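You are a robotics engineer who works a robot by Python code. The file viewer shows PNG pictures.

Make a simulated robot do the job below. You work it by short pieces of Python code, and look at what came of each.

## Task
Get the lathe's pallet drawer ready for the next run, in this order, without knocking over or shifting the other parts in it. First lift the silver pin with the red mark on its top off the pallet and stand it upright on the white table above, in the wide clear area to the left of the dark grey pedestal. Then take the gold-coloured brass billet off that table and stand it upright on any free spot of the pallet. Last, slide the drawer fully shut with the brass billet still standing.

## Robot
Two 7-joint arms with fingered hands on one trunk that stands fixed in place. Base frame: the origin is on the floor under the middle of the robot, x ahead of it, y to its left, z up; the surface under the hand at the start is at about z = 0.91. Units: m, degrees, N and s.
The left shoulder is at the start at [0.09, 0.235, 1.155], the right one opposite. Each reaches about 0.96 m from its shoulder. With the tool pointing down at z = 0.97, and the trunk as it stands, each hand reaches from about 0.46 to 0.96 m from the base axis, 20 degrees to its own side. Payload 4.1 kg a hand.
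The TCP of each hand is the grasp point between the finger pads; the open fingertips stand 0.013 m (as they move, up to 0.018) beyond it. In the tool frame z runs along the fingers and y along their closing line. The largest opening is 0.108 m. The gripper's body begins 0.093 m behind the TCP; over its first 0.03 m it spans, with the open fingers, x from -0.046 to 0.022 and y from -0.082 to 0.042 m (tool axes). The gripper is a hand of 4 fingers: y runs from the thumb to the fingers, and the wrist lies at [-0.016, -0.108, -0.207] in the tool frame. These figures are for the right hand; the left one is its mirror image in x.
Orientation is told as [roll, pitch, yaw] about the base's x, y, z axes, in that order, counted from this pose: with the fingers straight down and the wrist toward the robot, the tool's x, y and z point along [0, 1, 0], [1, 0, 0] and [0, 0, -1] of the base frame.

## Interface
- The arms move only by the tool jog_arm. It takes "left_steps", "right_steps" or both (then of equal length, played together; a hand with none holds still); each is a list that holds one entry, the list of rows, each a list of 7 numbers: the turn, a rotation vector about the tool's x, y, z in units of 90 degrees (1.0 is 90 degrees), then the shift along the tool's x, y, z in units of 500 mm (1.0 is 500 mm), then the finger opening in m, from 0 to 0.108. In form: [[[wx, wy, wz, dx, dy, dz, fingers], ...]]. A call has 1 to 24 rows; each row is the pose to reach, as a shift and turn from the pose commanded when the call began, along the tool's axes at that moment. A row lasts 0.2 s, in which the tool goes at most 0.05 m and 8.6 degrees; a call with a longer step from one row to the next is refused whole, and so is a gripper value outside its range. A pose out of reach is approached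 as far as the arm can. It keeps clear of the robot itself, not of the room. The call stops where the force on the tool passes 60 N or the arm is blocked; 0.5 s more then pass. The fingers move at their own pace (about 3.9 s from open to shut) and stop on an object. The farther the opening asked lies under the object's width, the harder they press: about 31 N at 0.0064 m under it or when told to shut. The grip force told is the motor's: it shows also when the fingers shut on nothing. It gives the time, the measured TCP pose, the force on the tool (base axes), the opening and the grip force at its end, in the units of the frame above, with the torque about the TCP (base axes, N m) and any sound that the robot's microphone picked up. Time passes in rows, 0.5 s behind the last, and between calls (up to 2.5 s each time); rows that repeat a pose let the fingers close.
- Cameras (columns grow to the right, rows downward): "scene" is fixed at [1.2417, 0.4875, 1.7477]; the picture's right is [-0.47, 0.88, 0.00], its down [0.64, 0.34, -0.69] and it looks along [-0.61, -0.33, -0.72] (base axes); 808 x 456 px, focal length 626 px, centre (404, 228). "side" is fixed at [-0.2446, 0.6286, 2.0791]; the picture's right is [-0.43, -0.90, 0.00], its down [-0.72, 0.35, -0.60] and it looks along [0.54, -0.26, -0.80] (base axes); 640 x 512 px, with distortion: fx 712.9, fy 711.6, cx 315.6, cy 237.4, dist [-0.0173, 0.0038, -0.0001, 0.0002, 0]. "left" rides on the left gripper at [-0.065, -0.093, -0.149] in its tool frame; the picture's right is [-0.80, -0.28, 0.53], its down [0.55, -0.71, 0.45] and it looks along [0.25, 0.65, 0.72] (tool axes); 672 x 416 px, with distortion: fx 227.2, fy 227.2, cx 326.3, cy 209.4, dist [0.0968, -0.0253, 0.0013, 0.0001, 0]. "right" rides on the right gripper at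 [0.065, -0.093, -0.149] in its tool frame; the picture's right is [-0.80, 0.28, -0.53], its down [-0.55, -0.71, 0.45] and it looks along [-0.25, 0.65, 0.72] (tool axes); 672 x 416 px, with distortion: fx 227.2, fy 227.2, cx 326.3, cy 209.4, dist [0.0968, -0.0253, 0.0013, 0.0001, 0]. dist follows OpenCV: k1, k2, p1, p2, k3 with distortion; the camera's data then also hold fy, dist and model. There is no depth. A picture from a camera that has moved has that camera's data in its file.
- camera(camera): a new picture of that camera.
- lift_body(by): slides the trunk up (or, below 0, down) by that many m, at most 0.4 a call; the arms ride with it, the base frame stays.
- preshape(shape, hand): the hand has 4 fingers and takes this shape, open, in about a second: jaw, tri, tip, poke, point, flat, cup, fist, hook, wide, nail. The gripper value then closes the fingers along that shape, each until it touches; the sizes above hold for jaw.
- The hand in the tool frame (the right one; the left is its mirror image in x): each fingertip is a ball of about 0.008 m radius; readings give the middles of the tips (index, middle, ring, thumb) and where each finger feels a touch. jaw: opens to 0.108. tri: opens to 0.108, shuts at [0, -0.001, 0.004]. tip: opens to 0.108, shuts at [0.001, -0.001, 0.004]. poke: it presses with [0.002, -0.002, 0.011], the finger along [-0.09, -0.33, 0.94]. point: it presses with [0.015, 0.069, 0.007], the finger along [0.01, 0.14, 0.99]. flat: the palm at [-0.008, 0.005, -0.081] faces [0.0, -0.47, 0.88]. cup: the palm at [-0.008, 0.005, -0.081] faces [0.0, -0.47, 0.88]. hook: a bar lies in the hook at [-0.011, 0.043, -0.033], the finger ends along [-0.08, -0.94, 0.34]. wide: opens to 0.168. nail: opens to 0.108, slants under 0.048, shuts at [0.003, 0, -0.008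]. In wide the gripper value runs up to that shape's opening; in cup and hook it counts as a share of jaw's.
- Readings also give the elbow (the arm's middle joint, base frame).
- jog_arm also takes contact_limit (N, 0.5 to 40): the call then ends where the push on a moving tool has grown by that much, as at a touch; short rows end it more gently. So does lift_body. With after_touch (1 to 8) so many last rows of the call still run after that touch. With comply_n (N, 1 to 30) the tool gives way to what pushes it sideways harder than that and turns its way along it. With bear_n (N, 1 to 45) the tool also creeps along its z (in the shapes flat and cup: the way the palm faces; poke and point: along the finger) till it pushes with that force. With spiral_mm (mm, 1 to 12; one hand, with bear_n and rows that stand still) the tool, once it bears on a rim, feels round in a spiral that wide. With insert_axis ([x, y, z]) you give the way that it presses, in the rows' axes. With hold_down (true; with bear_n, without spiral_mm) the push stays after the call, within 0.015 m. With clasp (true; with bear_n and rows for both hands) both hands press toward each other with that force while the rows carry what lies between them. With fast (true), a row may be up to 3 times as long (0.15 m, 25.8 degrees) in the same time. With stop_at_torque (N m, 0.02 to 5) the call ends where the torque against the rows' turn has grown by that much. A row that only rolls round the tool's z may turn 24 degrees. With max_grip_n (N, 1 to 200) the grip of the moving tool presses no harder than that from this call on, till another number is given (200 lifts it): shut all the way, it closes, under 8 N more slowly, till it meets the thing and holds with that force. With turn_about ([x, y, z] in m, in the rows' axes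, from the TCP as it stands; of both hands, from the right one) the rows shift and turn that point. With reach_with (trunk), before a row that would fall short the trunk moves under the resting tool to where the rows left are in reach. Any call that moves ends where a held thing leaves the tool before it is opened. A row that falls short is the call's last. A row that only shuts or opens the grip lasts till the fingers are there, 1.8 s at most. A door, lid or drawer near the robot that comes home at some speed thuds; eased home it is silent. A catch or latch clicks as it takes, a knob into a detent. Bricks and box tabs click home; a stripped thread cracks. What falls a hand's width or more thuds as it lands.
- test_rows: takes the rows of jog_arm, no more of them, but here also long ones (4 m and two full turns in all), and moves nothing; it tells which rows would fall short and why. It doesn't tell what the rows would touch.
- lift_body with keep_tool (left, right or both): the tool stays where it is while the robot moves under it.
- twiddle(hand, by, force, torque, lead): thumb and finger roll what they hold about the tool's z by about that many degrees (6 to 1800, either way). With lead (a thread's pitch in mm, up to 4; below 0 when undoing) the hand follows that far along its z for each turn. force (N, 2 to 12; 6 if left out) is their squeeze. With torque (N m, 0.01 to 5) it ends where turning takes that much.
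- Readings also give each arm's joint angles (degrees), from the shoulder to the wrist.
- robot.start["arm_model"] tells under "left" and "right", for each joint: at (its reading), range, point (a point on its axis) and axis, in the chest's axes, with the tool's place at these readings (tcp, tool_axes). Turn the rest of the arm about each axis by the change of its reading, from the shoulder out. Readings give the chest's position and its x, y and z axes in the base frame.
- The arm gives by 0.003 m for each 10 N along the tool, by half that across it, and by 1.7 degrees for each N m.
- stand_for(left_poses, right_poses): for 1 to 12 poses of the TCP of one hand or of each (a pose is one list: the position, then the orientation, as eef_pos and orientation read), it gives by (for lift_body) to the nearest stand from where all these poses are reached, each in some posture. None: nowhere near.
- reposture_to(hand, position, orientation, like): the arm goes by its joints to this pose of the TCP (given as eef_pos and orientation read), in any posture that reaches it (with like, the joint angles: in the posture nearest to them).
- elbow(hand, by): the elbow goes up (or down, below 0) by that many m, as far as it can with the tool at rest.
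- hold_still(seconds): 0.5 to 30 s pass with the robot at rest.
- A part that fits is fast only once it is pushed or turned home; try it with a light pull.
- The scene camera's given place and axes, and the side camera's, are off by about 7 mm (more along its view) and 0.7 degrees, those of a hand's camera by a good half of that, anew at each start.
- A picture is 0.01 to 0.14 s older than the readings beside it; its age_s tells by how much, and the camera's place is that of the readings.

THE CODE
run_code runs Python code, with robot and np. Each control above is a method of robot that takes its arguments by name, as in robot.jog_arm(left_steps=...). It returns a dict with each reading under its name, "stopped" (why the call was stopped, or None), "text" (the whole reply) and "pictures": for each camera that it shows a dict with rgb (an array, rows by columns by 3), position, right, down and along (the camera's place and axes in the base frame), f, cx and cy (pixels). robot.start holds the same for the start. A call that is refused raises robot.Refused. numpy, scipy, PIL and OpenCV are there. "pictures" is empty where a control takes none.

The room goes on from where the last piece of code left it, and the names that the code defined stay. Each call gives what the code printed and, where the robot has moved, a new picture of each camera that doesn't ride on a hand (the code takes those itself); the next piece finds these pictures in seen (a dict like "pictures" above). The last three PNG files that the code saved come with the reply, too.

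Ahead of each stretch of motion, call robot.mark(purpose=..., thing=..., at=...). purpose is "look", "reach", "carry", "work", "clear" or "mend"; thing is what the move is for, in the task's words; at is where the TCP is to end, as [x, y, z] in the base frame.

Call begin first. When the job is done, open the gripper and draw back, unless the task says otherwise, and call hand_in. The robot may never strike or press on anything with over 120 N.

Request:
begin()

```text
The code runs in /workdir/runs/start0.
time_s: 0.0
left_eef_pos: [0.4523, 0.3259, 1.2184]
left_orientation: [0.1, -0.1, -0.1]
left_wrist_force: [-0.5, 0.0, -0.5]
left_wrist_torque: [0.01, 0.0, -0.01]
left_grip_width: 0.1078
left_grasp_force: 0.1
left_shape: jaw
left_fingertips: [[-0.0095, 0.0614, 0.0037], [0.0101, 0.0621, 0.004], [0.028, 0.0613, 0.0005], [0.007, -0.0609, 0.002]]
left_joint angles: [66.6, 89.0, -14.1, 114.7, -86.8, 103.1, -136.2]
left_elbow: [0.2192, 0.5879, 1.2421]
right_eef_pos: [0.6762, -0.0744, 1.1632]
right_orientation: [-0.1, 0.0, 0.0]
right_wrist_force: [-0.4, 0.0, 0.4]
right_wrist_torque: [-0.01, 0.04, 0.0]
right_grip_width: 0.1077
right_grasp_force: 0.1
right_shape: jaw
right_fingertips: [[0.009, 0.0602, 0.0031], [-0.0099, 0.0612, 0.0042], [-0.0278, 0.0623, 0.0001], [-0.0071, -0.061, 0.0019]]
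right_joint angles: [86.0, 41.6, -47.3, 105.2, 62.4, -104.8, 70.7]
right_elbow: [0.4496, -0.3634, 1.1988]
trunk travel left (down, up): [-0.649, 0.291]
chest position: [0.0045, 0.0015, 1.1435]
chest axes: [[1.0, -0.0002, -0.0039], [0.0002, 1.0, -0.0012], [0.0039, 0.0012, 1.0]]
at 0 s; pictures: scene, side
```

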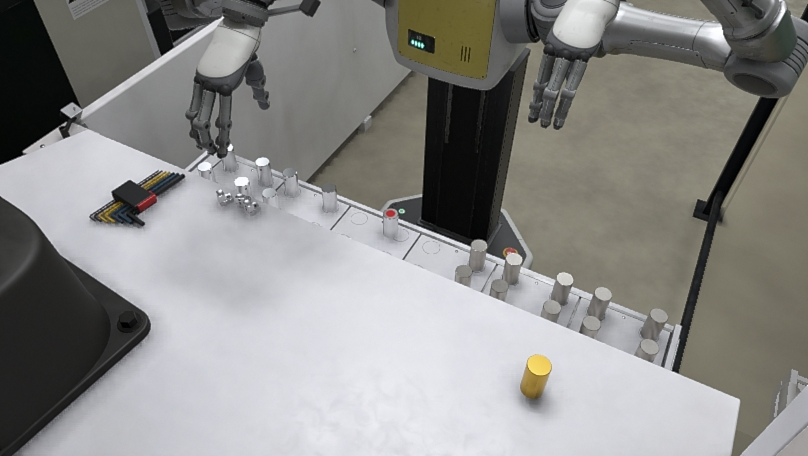

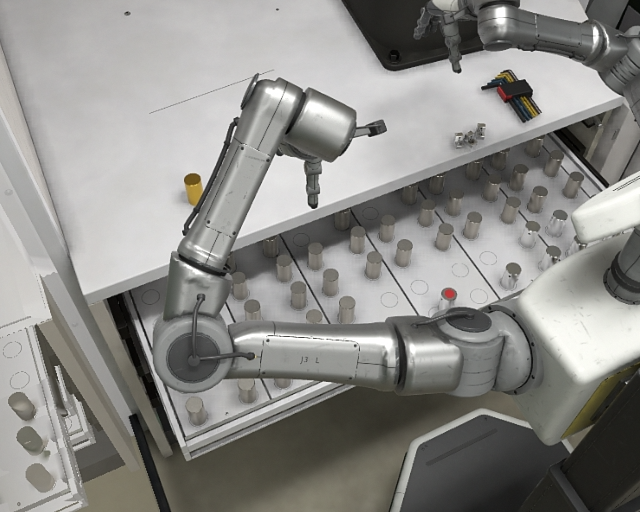

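```python
from PIL import Image
import json
print(robot.start.keys())
print(robot.start['arm_model'])
P0={}
for c in ['scene','side','left','right']:
    r=robot.camera(camera=c)
    p=r['pictures'][c]
    P0[c]=p
    print(c,{k:v for k,v in p.items() if k!='rgb'})
    Image.fromarray(p['rgb']).save(f'{c}0.png')
def up(p,name,box=None,s=2):
    im=Image.fromarray(p['rgb'])
    if box: im=im.crop(box)
    im=im.resize((int(im.width*s),int(im.height*s)),Image.BICUBIC); im.save(name)
up(P0['left'],'a.png');up(P0['right'],'b.png');up(P0['side'],'c.png',s=2.5)
```

```text
dict_keys(['stopped', 'text', 'time_s', 'left_eef_pos', 'left_orientation', 'left_wrist_force', 'left_wrist_torque', 'left_grip_width', 'left_grasp_force', 'left_shape', 'left_fingertips', 'left_joint angles', 'left_elbow', 'right_eef_pos', 'right_orientation', 'right_wrist_force', 'right_wrist_torque', 'right_grip_width', 'right_grasp_force', 'right_shape', 'right_fingertips', 'right_joint angles', 'right_elbow', 'trunk travel left (down, up)', 'chest position', 'chest axes', 'pictures', 'arm_model'])
{'left': {'at': [66.62, 89.0, -14.13, 114.69, -86.76, 103.07, -136.18], 'range': [[-66.0, 170.0], [-23.0, 147.0], [-147.0, 147.0], [2.0, 144.0], [-164.0, 164.0], [-115.0, 115.0], [-172.0, 172.0]], 'point': [[0.0655, 0.1643, 0.0008], [0.0855, 0.234, 0.0135], [0.1183, 0.3424, 0.0324], [0.2137, 0.5856, 0.0999], [0.2742, 0.5372, 0.1783], [0.3329, 0.3386, 0.2867], [0.3663, 0.3387, 0.243]], 'axis': [[0.0012, -0.955, -0.2967], [0.3935, -0.2723, 0.8781], [-0.2859, -0.944, -0.1646], [0.7513, -0.1142, -0.6501], [-0.421, 0.6756, -0.6052], [0.55, 0.7207, 0.422], [-0.6074, -0.0016, 0.7944]], 'slides': [False, False, False, False, False, False, False], 'tcp': [0.4425, 0.3228, 0.0804], 'tool_axes': [[0.0, 1.0, 0.002], [1.0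, 0.0, 0.0071], [0.0071, 0.002, -1.0]]}, 'right': {'at': [86.05, 41.57, -47.33, 105.16, 62.4, -104.81, 70.71], 'range': [[-66.0, 170.0], [-23.0, 147.0], [-147.0, 147.0], [2.0, 144.0], [-164.0, 164.0], [-115.0, 115.0], [-172.0, 172.0]], 'point': [[0.0655, -0.1671, 0.0004], [0.0872, -0.2347, 0.0197], [0.1915, -0.2821, 0.0272], [0.4459, -0.3666, 0.0582], [0.4868, -0.2759, 0.1058], [0.5578, -0.0928, 0.2326], [0.5912, -0.0927, 0.1889]], 'axis': [[-0.0011, -0.9557, 0.2944], [-0.0652, -0.2937, -0.9537], [0.9084, -0.413, 0.0651], [-0.232, -0.3683, 0.9003], [0.0982, 0.912, 0.3984], [0.7502, -0.3309, 0.5725], [0.607, 0.0014, -0.7947]], 'slides': [False, False, False, False, False, False, False], 'tcp': [0.6674, -0.0762, 0.0263], 'tool_axes': [[-0.0005, 1.0, 0.0014], [1.0, 0.0004, 0.0066], [0.0066, 0.0014, -1.0]]}}
scene {'position': array([1.2417, 0.4875, 1.7477]), 'right': array([-0.4734,  0.8808,  0.    ]), 'down': array([ 0.6378,  0.3428, -0.6897]), 'along': array([-0.6075, -0.3265, -0.7241]), 'f': 626.4, 'cx': 404.0, 'cy': 228.0, 'age_s': 0.059}
side {'position': array([-0.2446,  0.6286,  2.0791]), 'right': array([-0.4304, -0.9027,  0.    ]), 'down': array([-0.7245,  0.3454, -0.5964]), 'along': array([ 0.5384, -0.2567, -0.8027]), 'f': 712.9, 'cx': 315.6, 'cy': 237.4, 'fy': 711.6, 'dist': array([-0.0173,  0.0038, -0.0001,  0.0002,  0.    ]), 'model': 'radial', 'age_s': 0.057}
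left {'position': array([0.3589, 0.2609, 1.368 ]), 'right': array([-0.2829, -0.7983, -0.5318]), 'down': array([-0.7064,  0.5485, -0.4474]), 'along': array([ 0.6487,  0.2491, -0.719 ]), 'f': 227.2, 'cx': 326.3, 'cy': 209.4, 'fy': 227.2, 'dist': array([ 0.0968, -0.0253,  0.0013,  0.0001,  0.    ]), 'model': 'radial', 'age_s': 0.044}
right {'position': array([ 0.5834, -0.0081,  1.3136]), 'right': array([ 0.2823, -0.7977,  0.5329]), 'down': array([-0.7066, -0.5487, -0.4469]), 'along': array([ 0.6488, -0.2504, -0.7185]), 'f': 227.2, 'cx': 326.3, 'cy': 209.4, 'fy': 227.2, 'dist': array([ 0.0968, -0.0253,  0.0013,  0.0001,  0.    ]), 'model': 'radial', 'age_s': 0.035}
at 0 s; pictures: a.png, b.png, c.png
```

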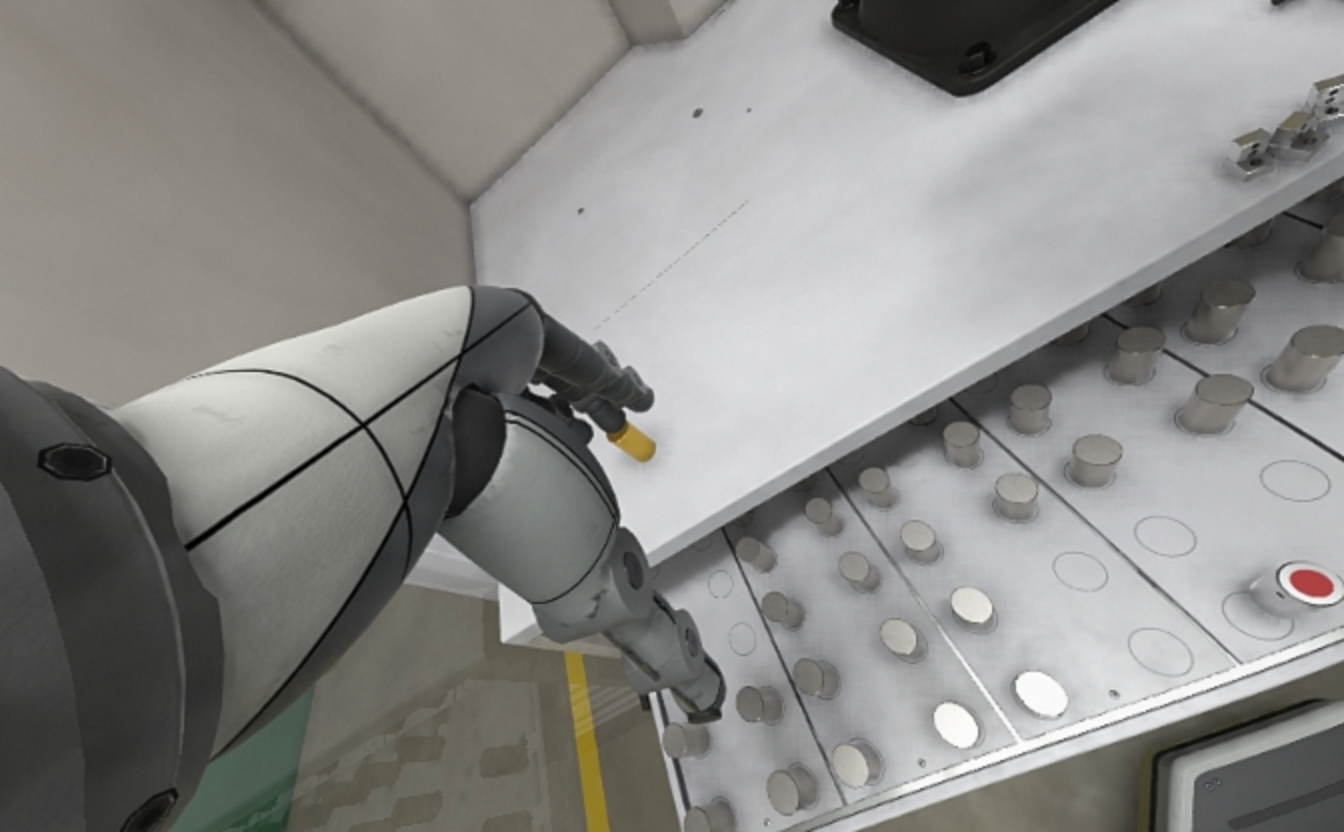

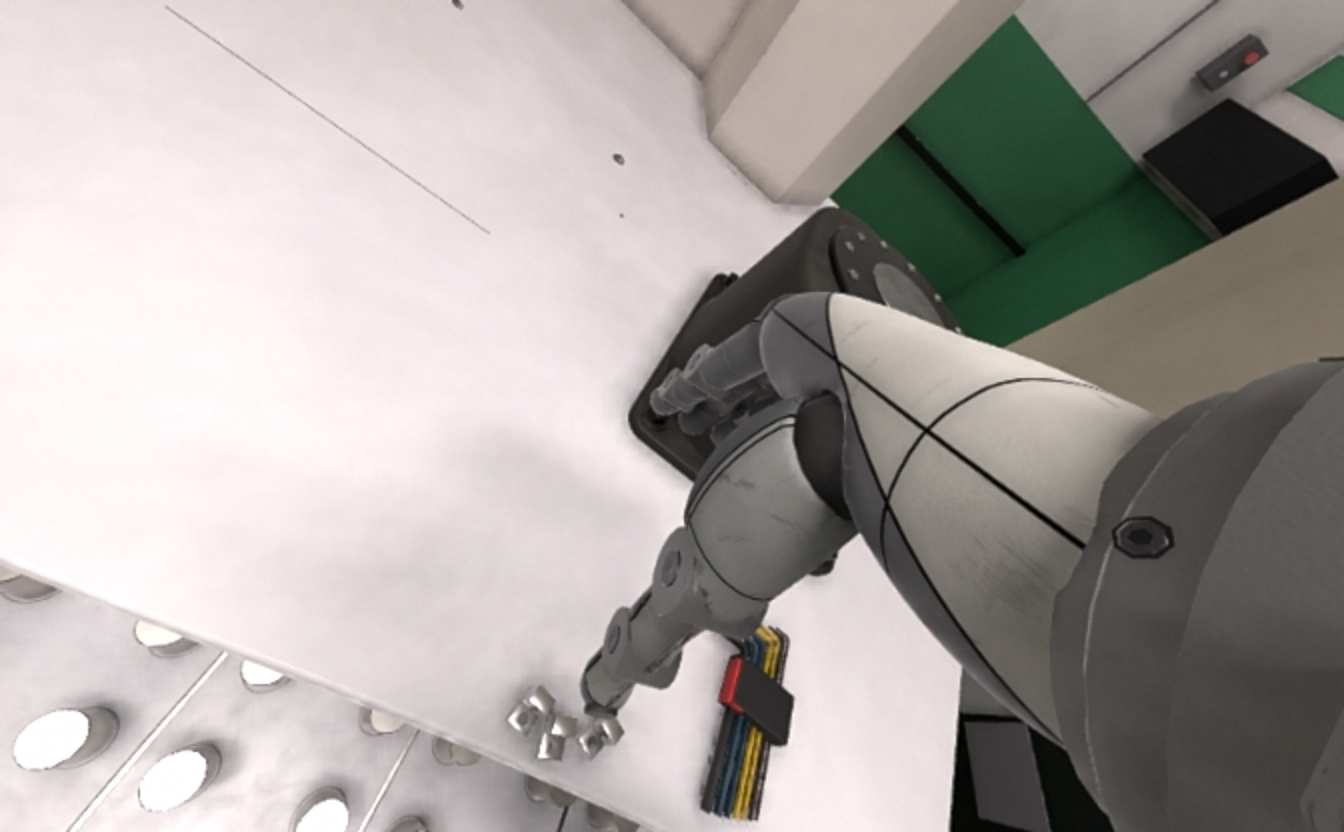

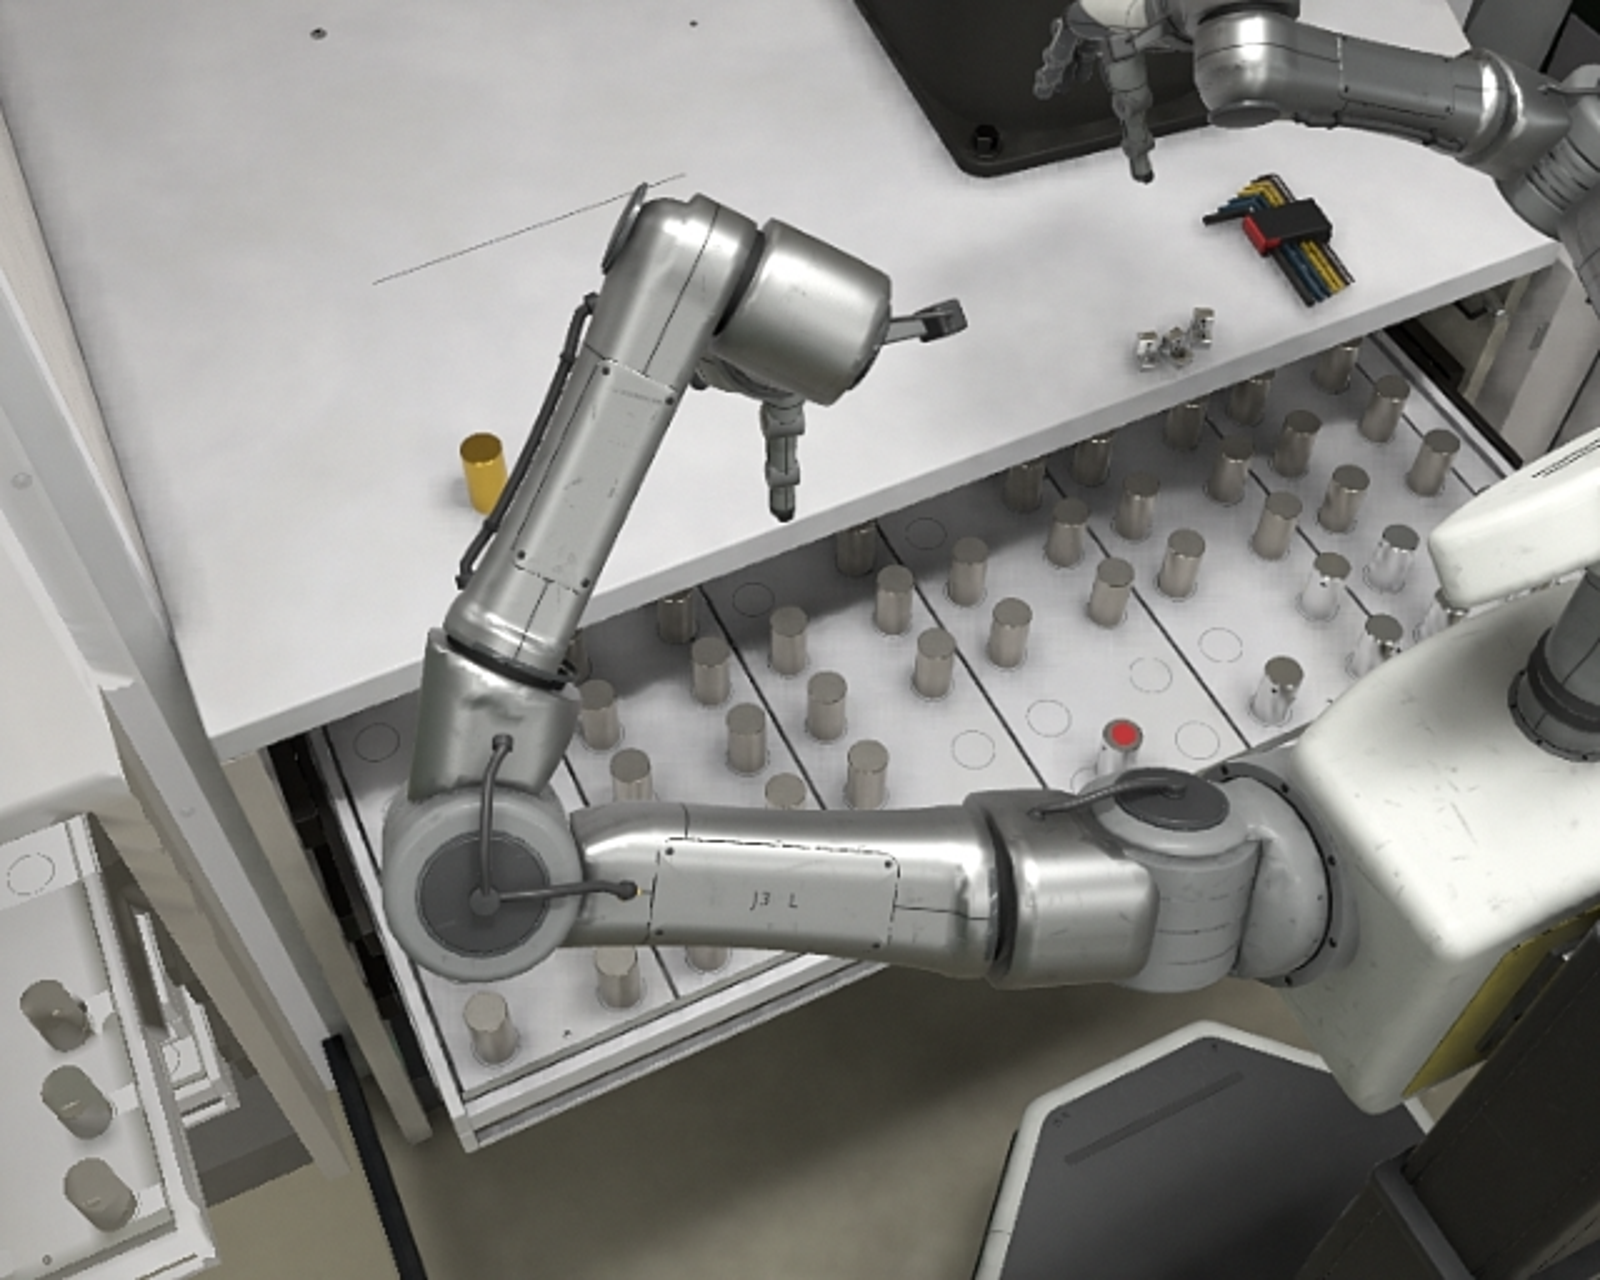

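```python
import cv2
from PIL import ImageDraw
def KD(p):
    K=np.array([[p['f'],0,p['cx']],[0,p.get('fy',p['f']),p['cy']],[0,0,1.]])
    D=np.array(p.get('dist',np.zeros(5)),float)
    return K,D
def Rc(p): return np.array([p['right'],p['down'],p['along']],float)
def ray(p,u,v):
    K,D=KD(p)
    n=cv2.undistortPointsIter(np.array([[[u,v]]],float),K,D,None,None,(3,100,1e-9))[0,0]
    d=Rc(p).T@np.array([n[0],n[1],1]);return np.array(p['position'],float),d/np.linalg.norm(d)
def onz(p,u,v,z):
    o,d=ray(p,u,v);return o+d*(z-o[2])/d[2]
def proj(p,X):
    K,D=KD(p);X=np.atleast_2d(np.array(X,float))
    Xc=(X-np.array(p['position']))@Rc(p).T
    return cv2.projectPoints(Xc,np.zeros(3),np.zeros(3),K,D)[0][:,0]
def tri(obs):
    A=np.zeros((3,3));b=np.zeros(3)
    for p,u,v in obs:
        o,d=ray(p,u,v);M=np.eye(3)-np.outer(d,d);A+=M;b+=M@o
    X=np.linalg.solve(A,b)
    return X,[np.round(proj(p,X)[0]-[u,v],1) for p,u,v in obs]
def zoom(p,box,s=8,grid=10):
    im=Image.fromarray(p['rgb']).crop(box); im=im.resize((int(im.width*s),int(im.height*s)),Image.BICUBIC)
    d=ImageDraw.Draw(im)
    for x in range((box[0]//grid+1)*grid,box[2],grid):
        X=(x-box[0]+.5)*s; d.line([X,0,X,8],fill=(0,0,255)); d.text((X+2,8),str(x),fill=(0,0,255))
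    for y in range((box[1]//grid+1)*grid,box[3],grid):
        Y=(y-box[1]+.5)*s; d.line([0,Y,8,Y],fill=(0,0,255)); d.text((10,Y-4),str(y),fill=(0,0,255))
    return im
def hcat(ims,name):
    W=sum(i.width for i in ims);H=max(i.height for i in ims)
    o=Image.new('RGB',(W,H));x=0
    for i in ims:o.paste(i,(x,0));x+=i.width
    o.save(name)
hcat([zoom(P0['scene'],(365,195,425,255)),zoom(P0['side'],(420,270,480,330)),zoom(P0['left'],(605,265,665+7,325))],'a.png')
hcat([zoom(P0['scene'],(505,345,565,410)),zoom(P0['side'],(165,160,225,220)),zoom(P0['left'],(285,190,345,250))],'b.png')
up(P0['scene'],'c.png',s=2)
```

```text
at 0 s; pictures: a.png, b.png, c.png
```

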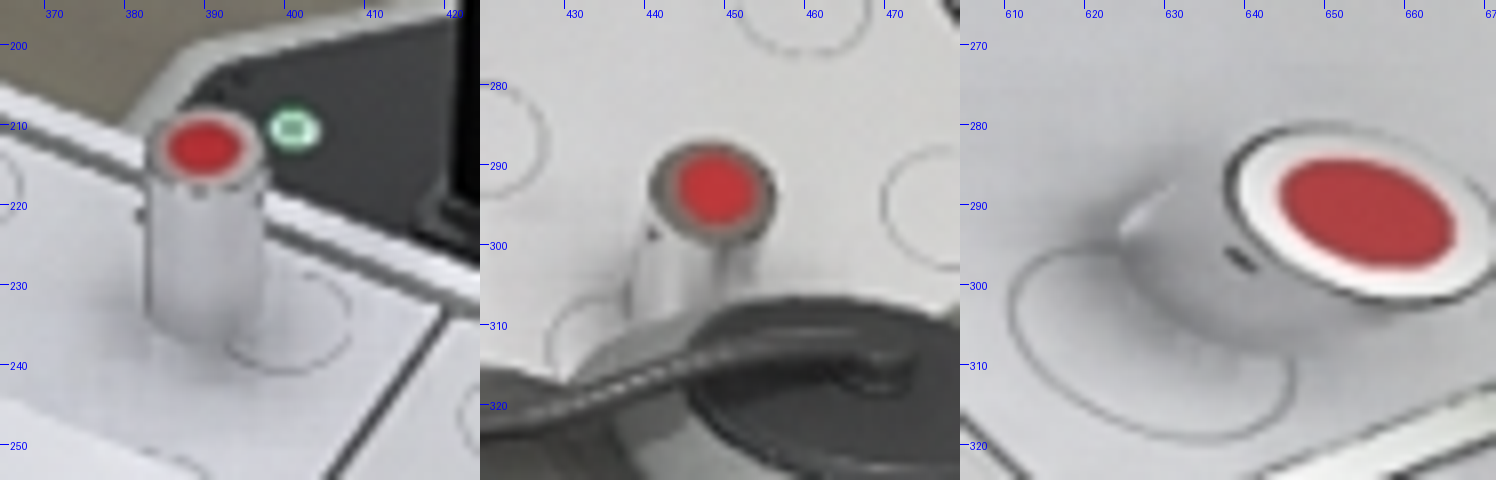

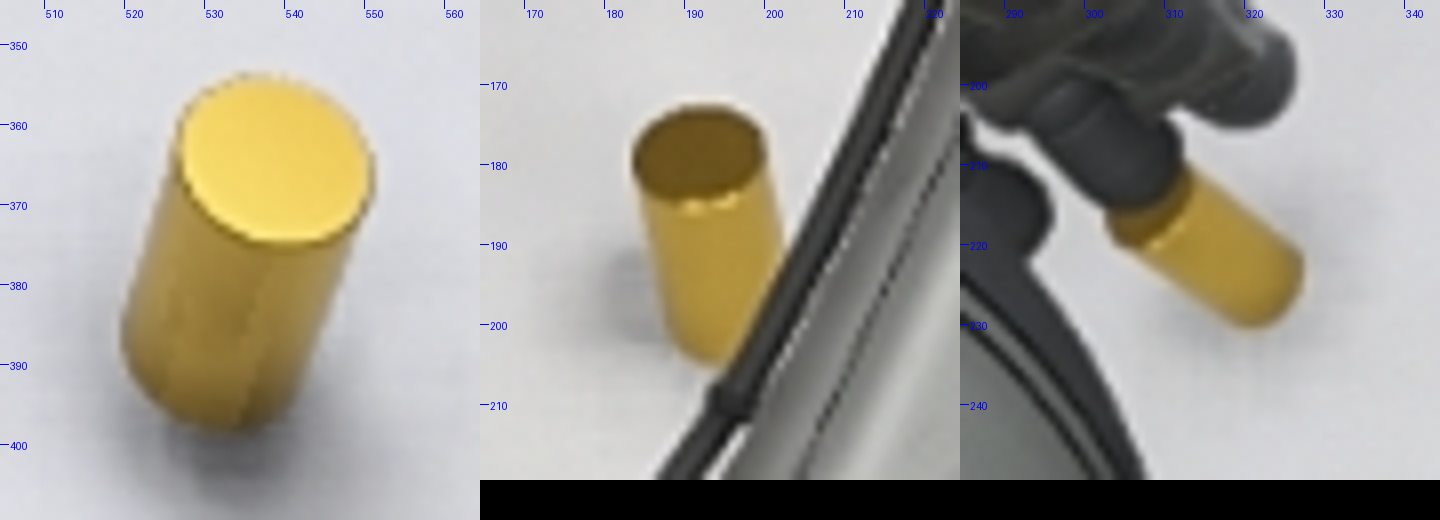

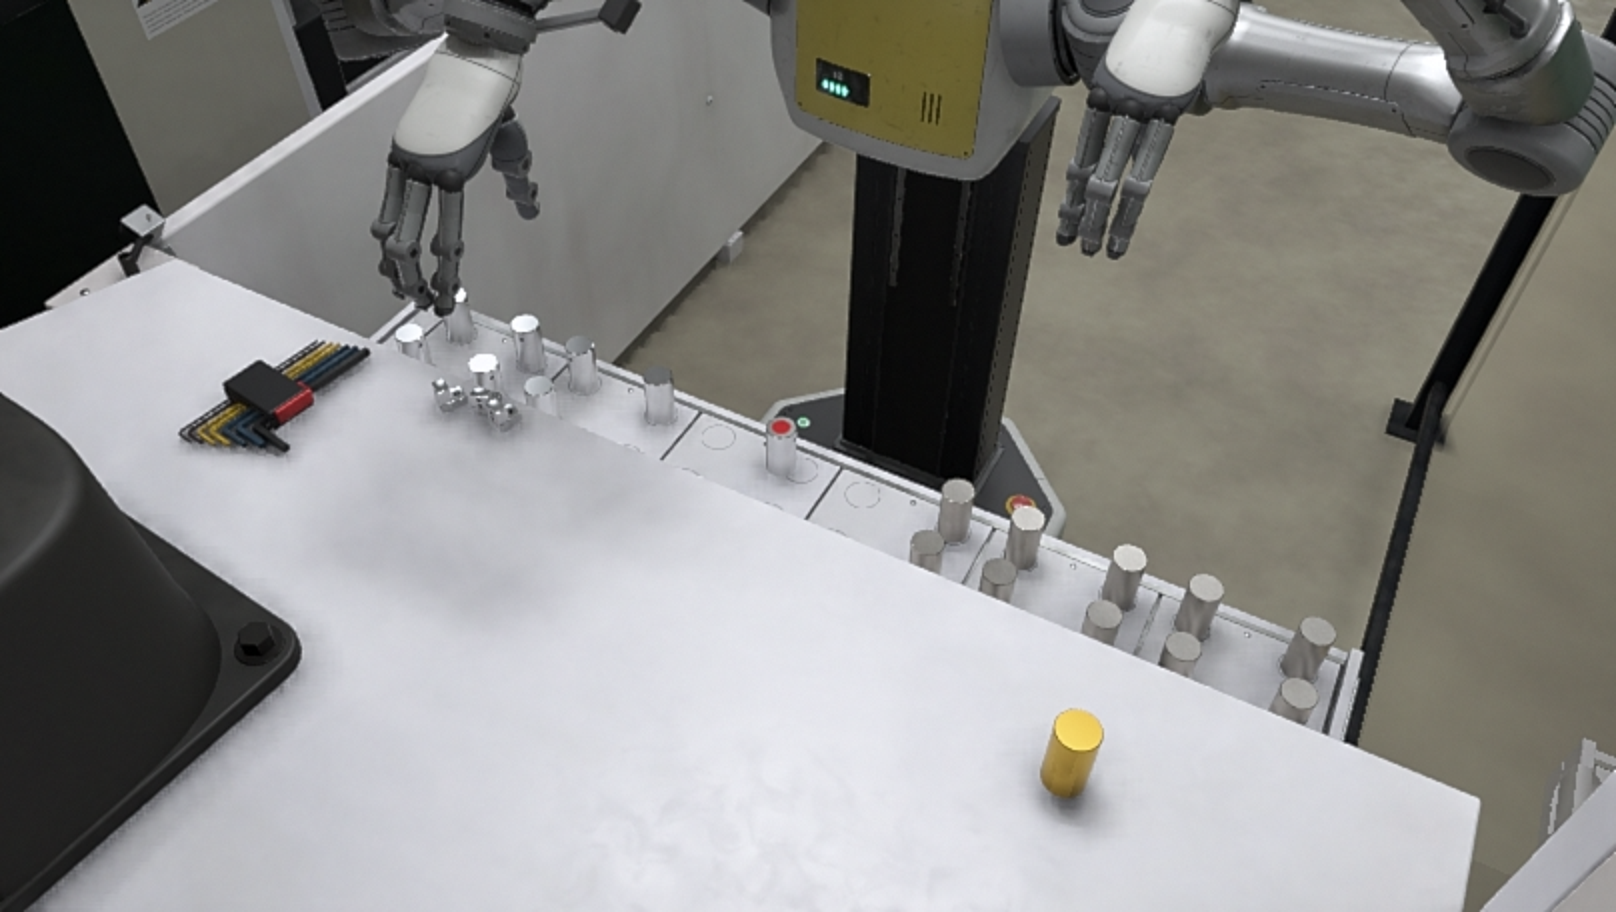

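```python
S,D_,L,R_=P0['scene'],P0['side'],P0['left'],P0['right']
np.set_printoptions(precision=4,suppress=True)
print('pin',tri([(S,390,212.8),(D_,449,293.3),(L,655.3,291)]))
print('pin',tri([(S,390,212.8),(D_,449,293.3)]))
print('billet top',tri([(S,538.8,364.3),(D_,191.8,178.5),(L,308,215)]))
print('billet bot',tri([(S,531.3,388),(D_,195.5,199.3),(L,322,225)]))
print('table corner',tri([(S,739.3,399.5),(D_,84,294)]))
print('bolt',tri([(S,127,318),(D_,394.5,53.5),(L,488,25)]))
print('hole',tri([(D_,127,13.2),(L,348.5,56),(R_,309,79)]))
print('line end',tri([(D_,274,69.5),(L,373.5,100),(R_,244.5,116.3)]))
print('line end2',tri([(D_,149,113),(L,297,164),(R_,82.5,3)]))
for nm,p in P0.items():
    print(nm, proj(p,[[0.4523,0.3259,1.2184]]))
up(P0['side'],'a.png',box=(100,330,400,512),s=5)
up(P0['left'],'b.png',box=(320,230,672,416),s=4.5)
up(P0['scene'],'c.png',box=(440,200,760,420),s=5)
```

```text
pin (array([0.3803, 0.0025, 0.7509]), [array([5.3, 2.6]), array([1.6, 0.1]), array([ 5. , -5.7])])
pin (array([ 0.383 , -0.0024,  0.7527]), [array([2.8, 2.1]), array([ 3. , -2.1])])
billet top (array([0.7361, 0.4402, 0.9774]), [array([5.9, 0.7]), array([0.9, 1.2]), array([ 1.5, -2.9])])
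billet bot (array([0.7369, 0.4405, 0.9116]), [array([6.2, 1.1]), array([1.2, 0.6]), array([ 1.5, -2.5])])
table corner (array([0.6098, 0.7127, 0.9071]), [array([3.8, 1.6]), array([ 2.8, -0.5])])
bolt (array([ 0.9442, -0.1544,  0.9425]), [array([3.8, 3.7]), array([ 0.3, -0.1]), array([ 2.4, -3.9])])
hole (array([1.7136, 0.1668, 0.7456]), [array([ 53.6, -23.5]), array([-18.1,  22.8]), array([-8.9, -6. ])])
line end (array([1.0444, 0.1302, 0.9133]), [array([-0.9,  1.8]), array([ 0.7, -1.4]), array([ 0.2, -0.7])])
line end2 (array([1.0301, 0.4543, 0.9125]), [array([-0.4,  1.7]), array([ 0.6, -0.8]), array([-0.5, -1.9])])
scene [[562.2881  95.3997]]
side [[298.9627 177.5976]]
left [[327.8418 254.7218]]
right [[-1157.7981    11.6182]]
at 0 s; pictures: a.png, b.png, c.png
```

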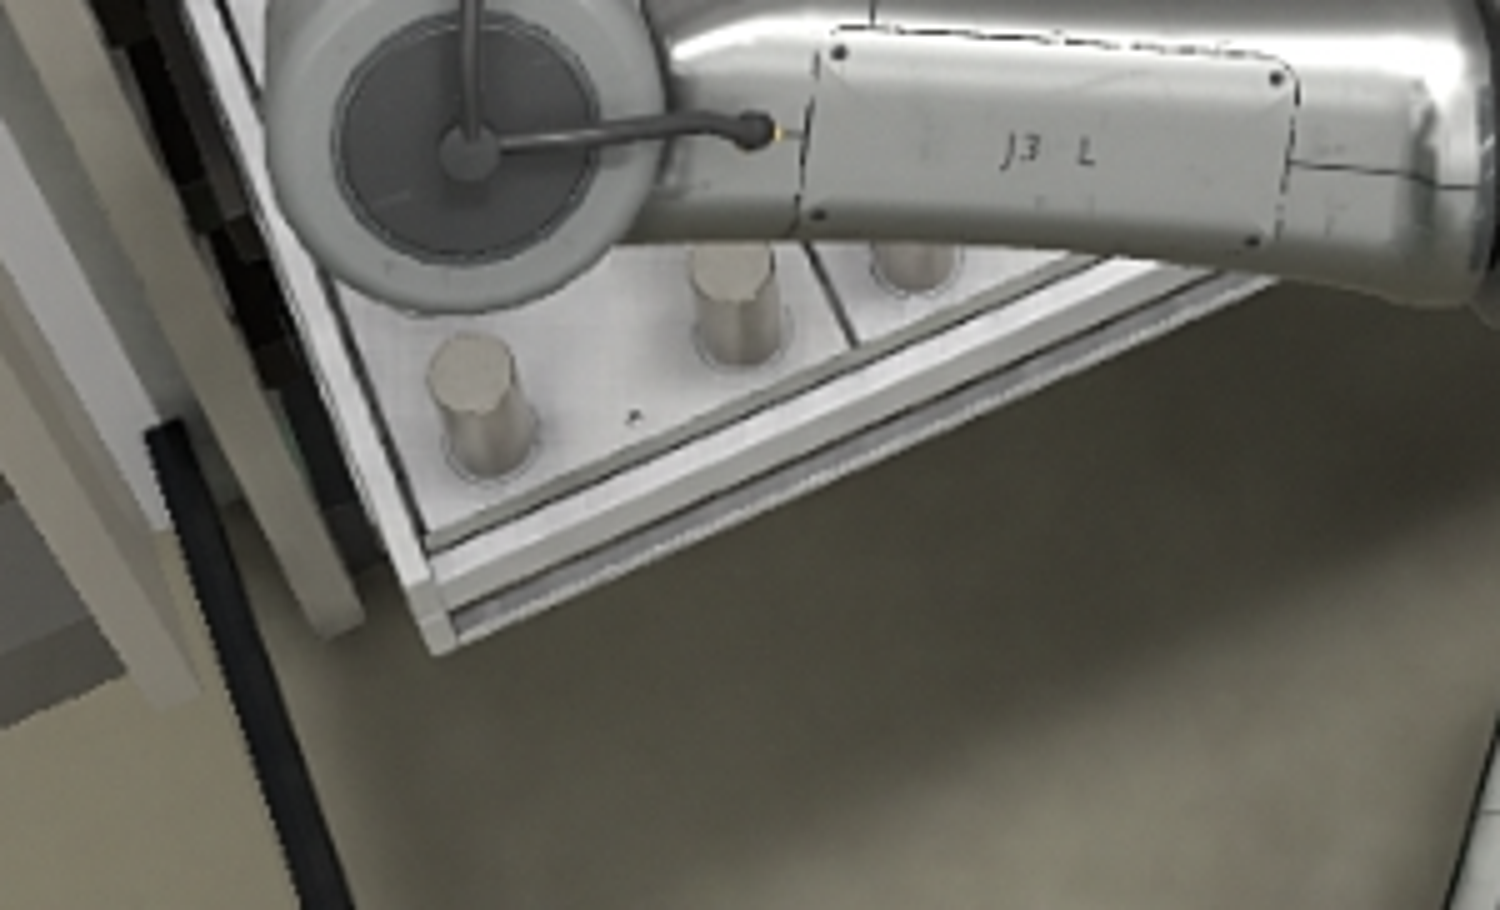

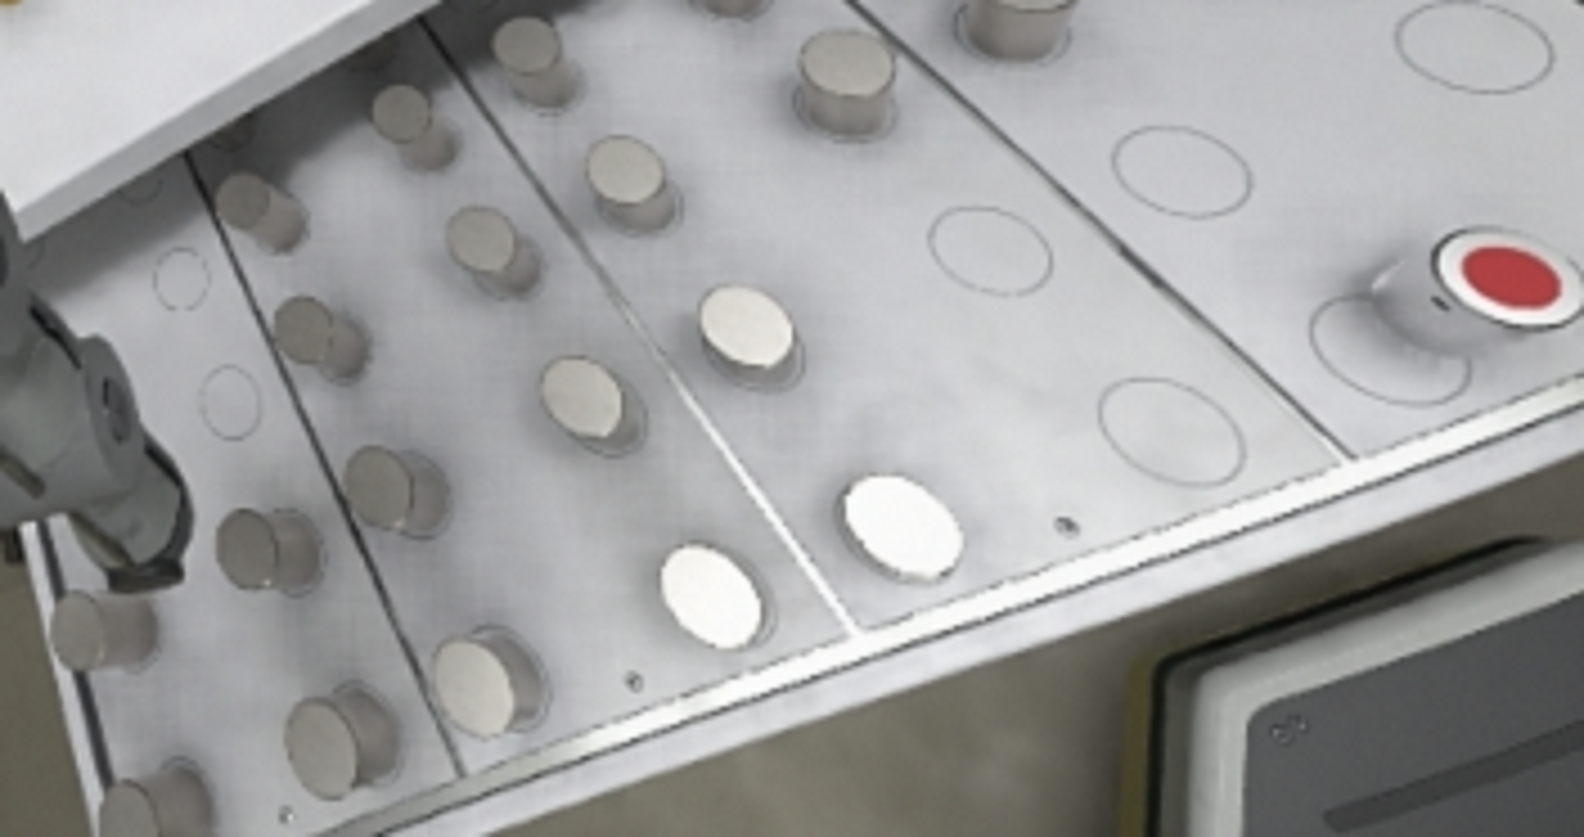

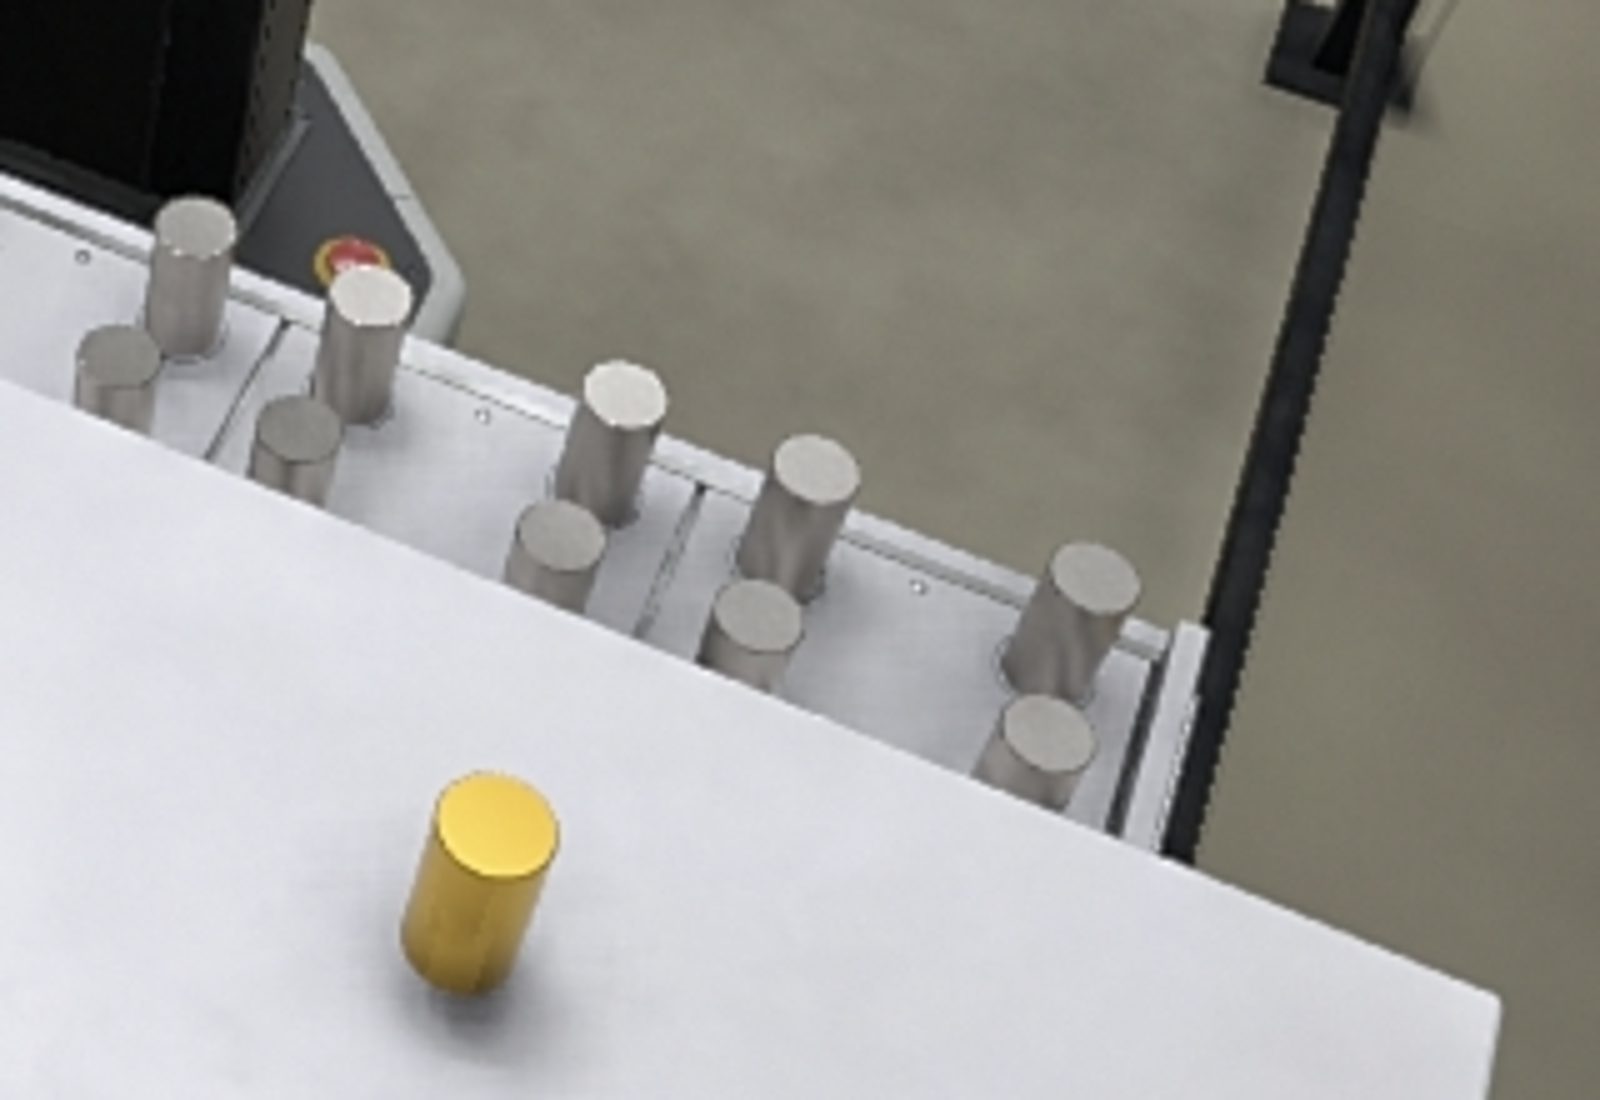

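```python
from scipy.spatial.transform import Rotation as Rot
R0=np.array([[0,1,0],[1,0,0],[0,0,-1.]]).T
def Rtool(rpy): return Rot.from_euler('xyz',rpy,degrees=True).as_matrix()@R0
def tips(r,h):
    return np.array(r[h+'_eef_pos'])+np.array(r[h+'_fingertips'])@Rtool(r[h+'_orientation']).T
st=robot.start
def zoomm(p,box,pts,s=8,rad=0.008):
    im=zoom(p,box,s);d=ImageDraw.Draw(im)
    for X in pts:
        u,v=proj(p,X)[0];z=(X-p['position'])@p['along'];r=rad*p['f']/z*s
        x=(u-box[0]+.5)*s;y=(v-box[1]+.5)*s
        d.ellipse([x-r,y-r,x+r,y+r],outline=(255,0,0))
    return im
tl,tr=tips(st,'left'),tips(st,'right')
for p in (S,D_,L,R_): print(proj(p,tl).round(1).tolist(),proj(p,tr).round(1).tolist())
hcat([zoomm(S,(520,90,580,140),tl,10),zoomm(S,(185,90,280,165),tr,10)],'a.png')
hcat([zoomm(D_,(290,170,340,220),tl,10),zoomm(D_,(400,10,480,85),tr,10)],'b.png')
hcat([zoomm(L,(270,160,390,380),tl,5),zoomm(R_,(270,160,390,380),tr,5)],'c.png')
```

```text
[[541.4, 117.8], [554.5, 122.3], [567.5, 123.6], [579.4, 77.4]] [[234.0, 154.9], [223.5, 151.9], [212.9, 146.5], [274.7, 107.8]]
[[288.8, 152.1], [277.8, 155.6], [267.9, 157.9], [311.2, 206.4]] [[416.3, 39.4], [424.0, 37.1], [431.6, 32.7], [455.2, 72.4]]
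[[319.7, 198.9], [304.3, 209.3], [288.7, 218.0], [348.3, 343.0]] [[535.3, -68.9], [549.4, -79.7], [562.7, -94.6], [646.9, -74.7]]
[[-42786.3, -10792.9], [-37663.6, -10271.4], [-24474.3, -7139.0], [548.1, 216.3]] [[333.5, 201.2], [347.9, 211.5], [364.2, 218.5], [304.8, 345.1]]
at 0 s; pictures: a.png, b.png, c.png
```

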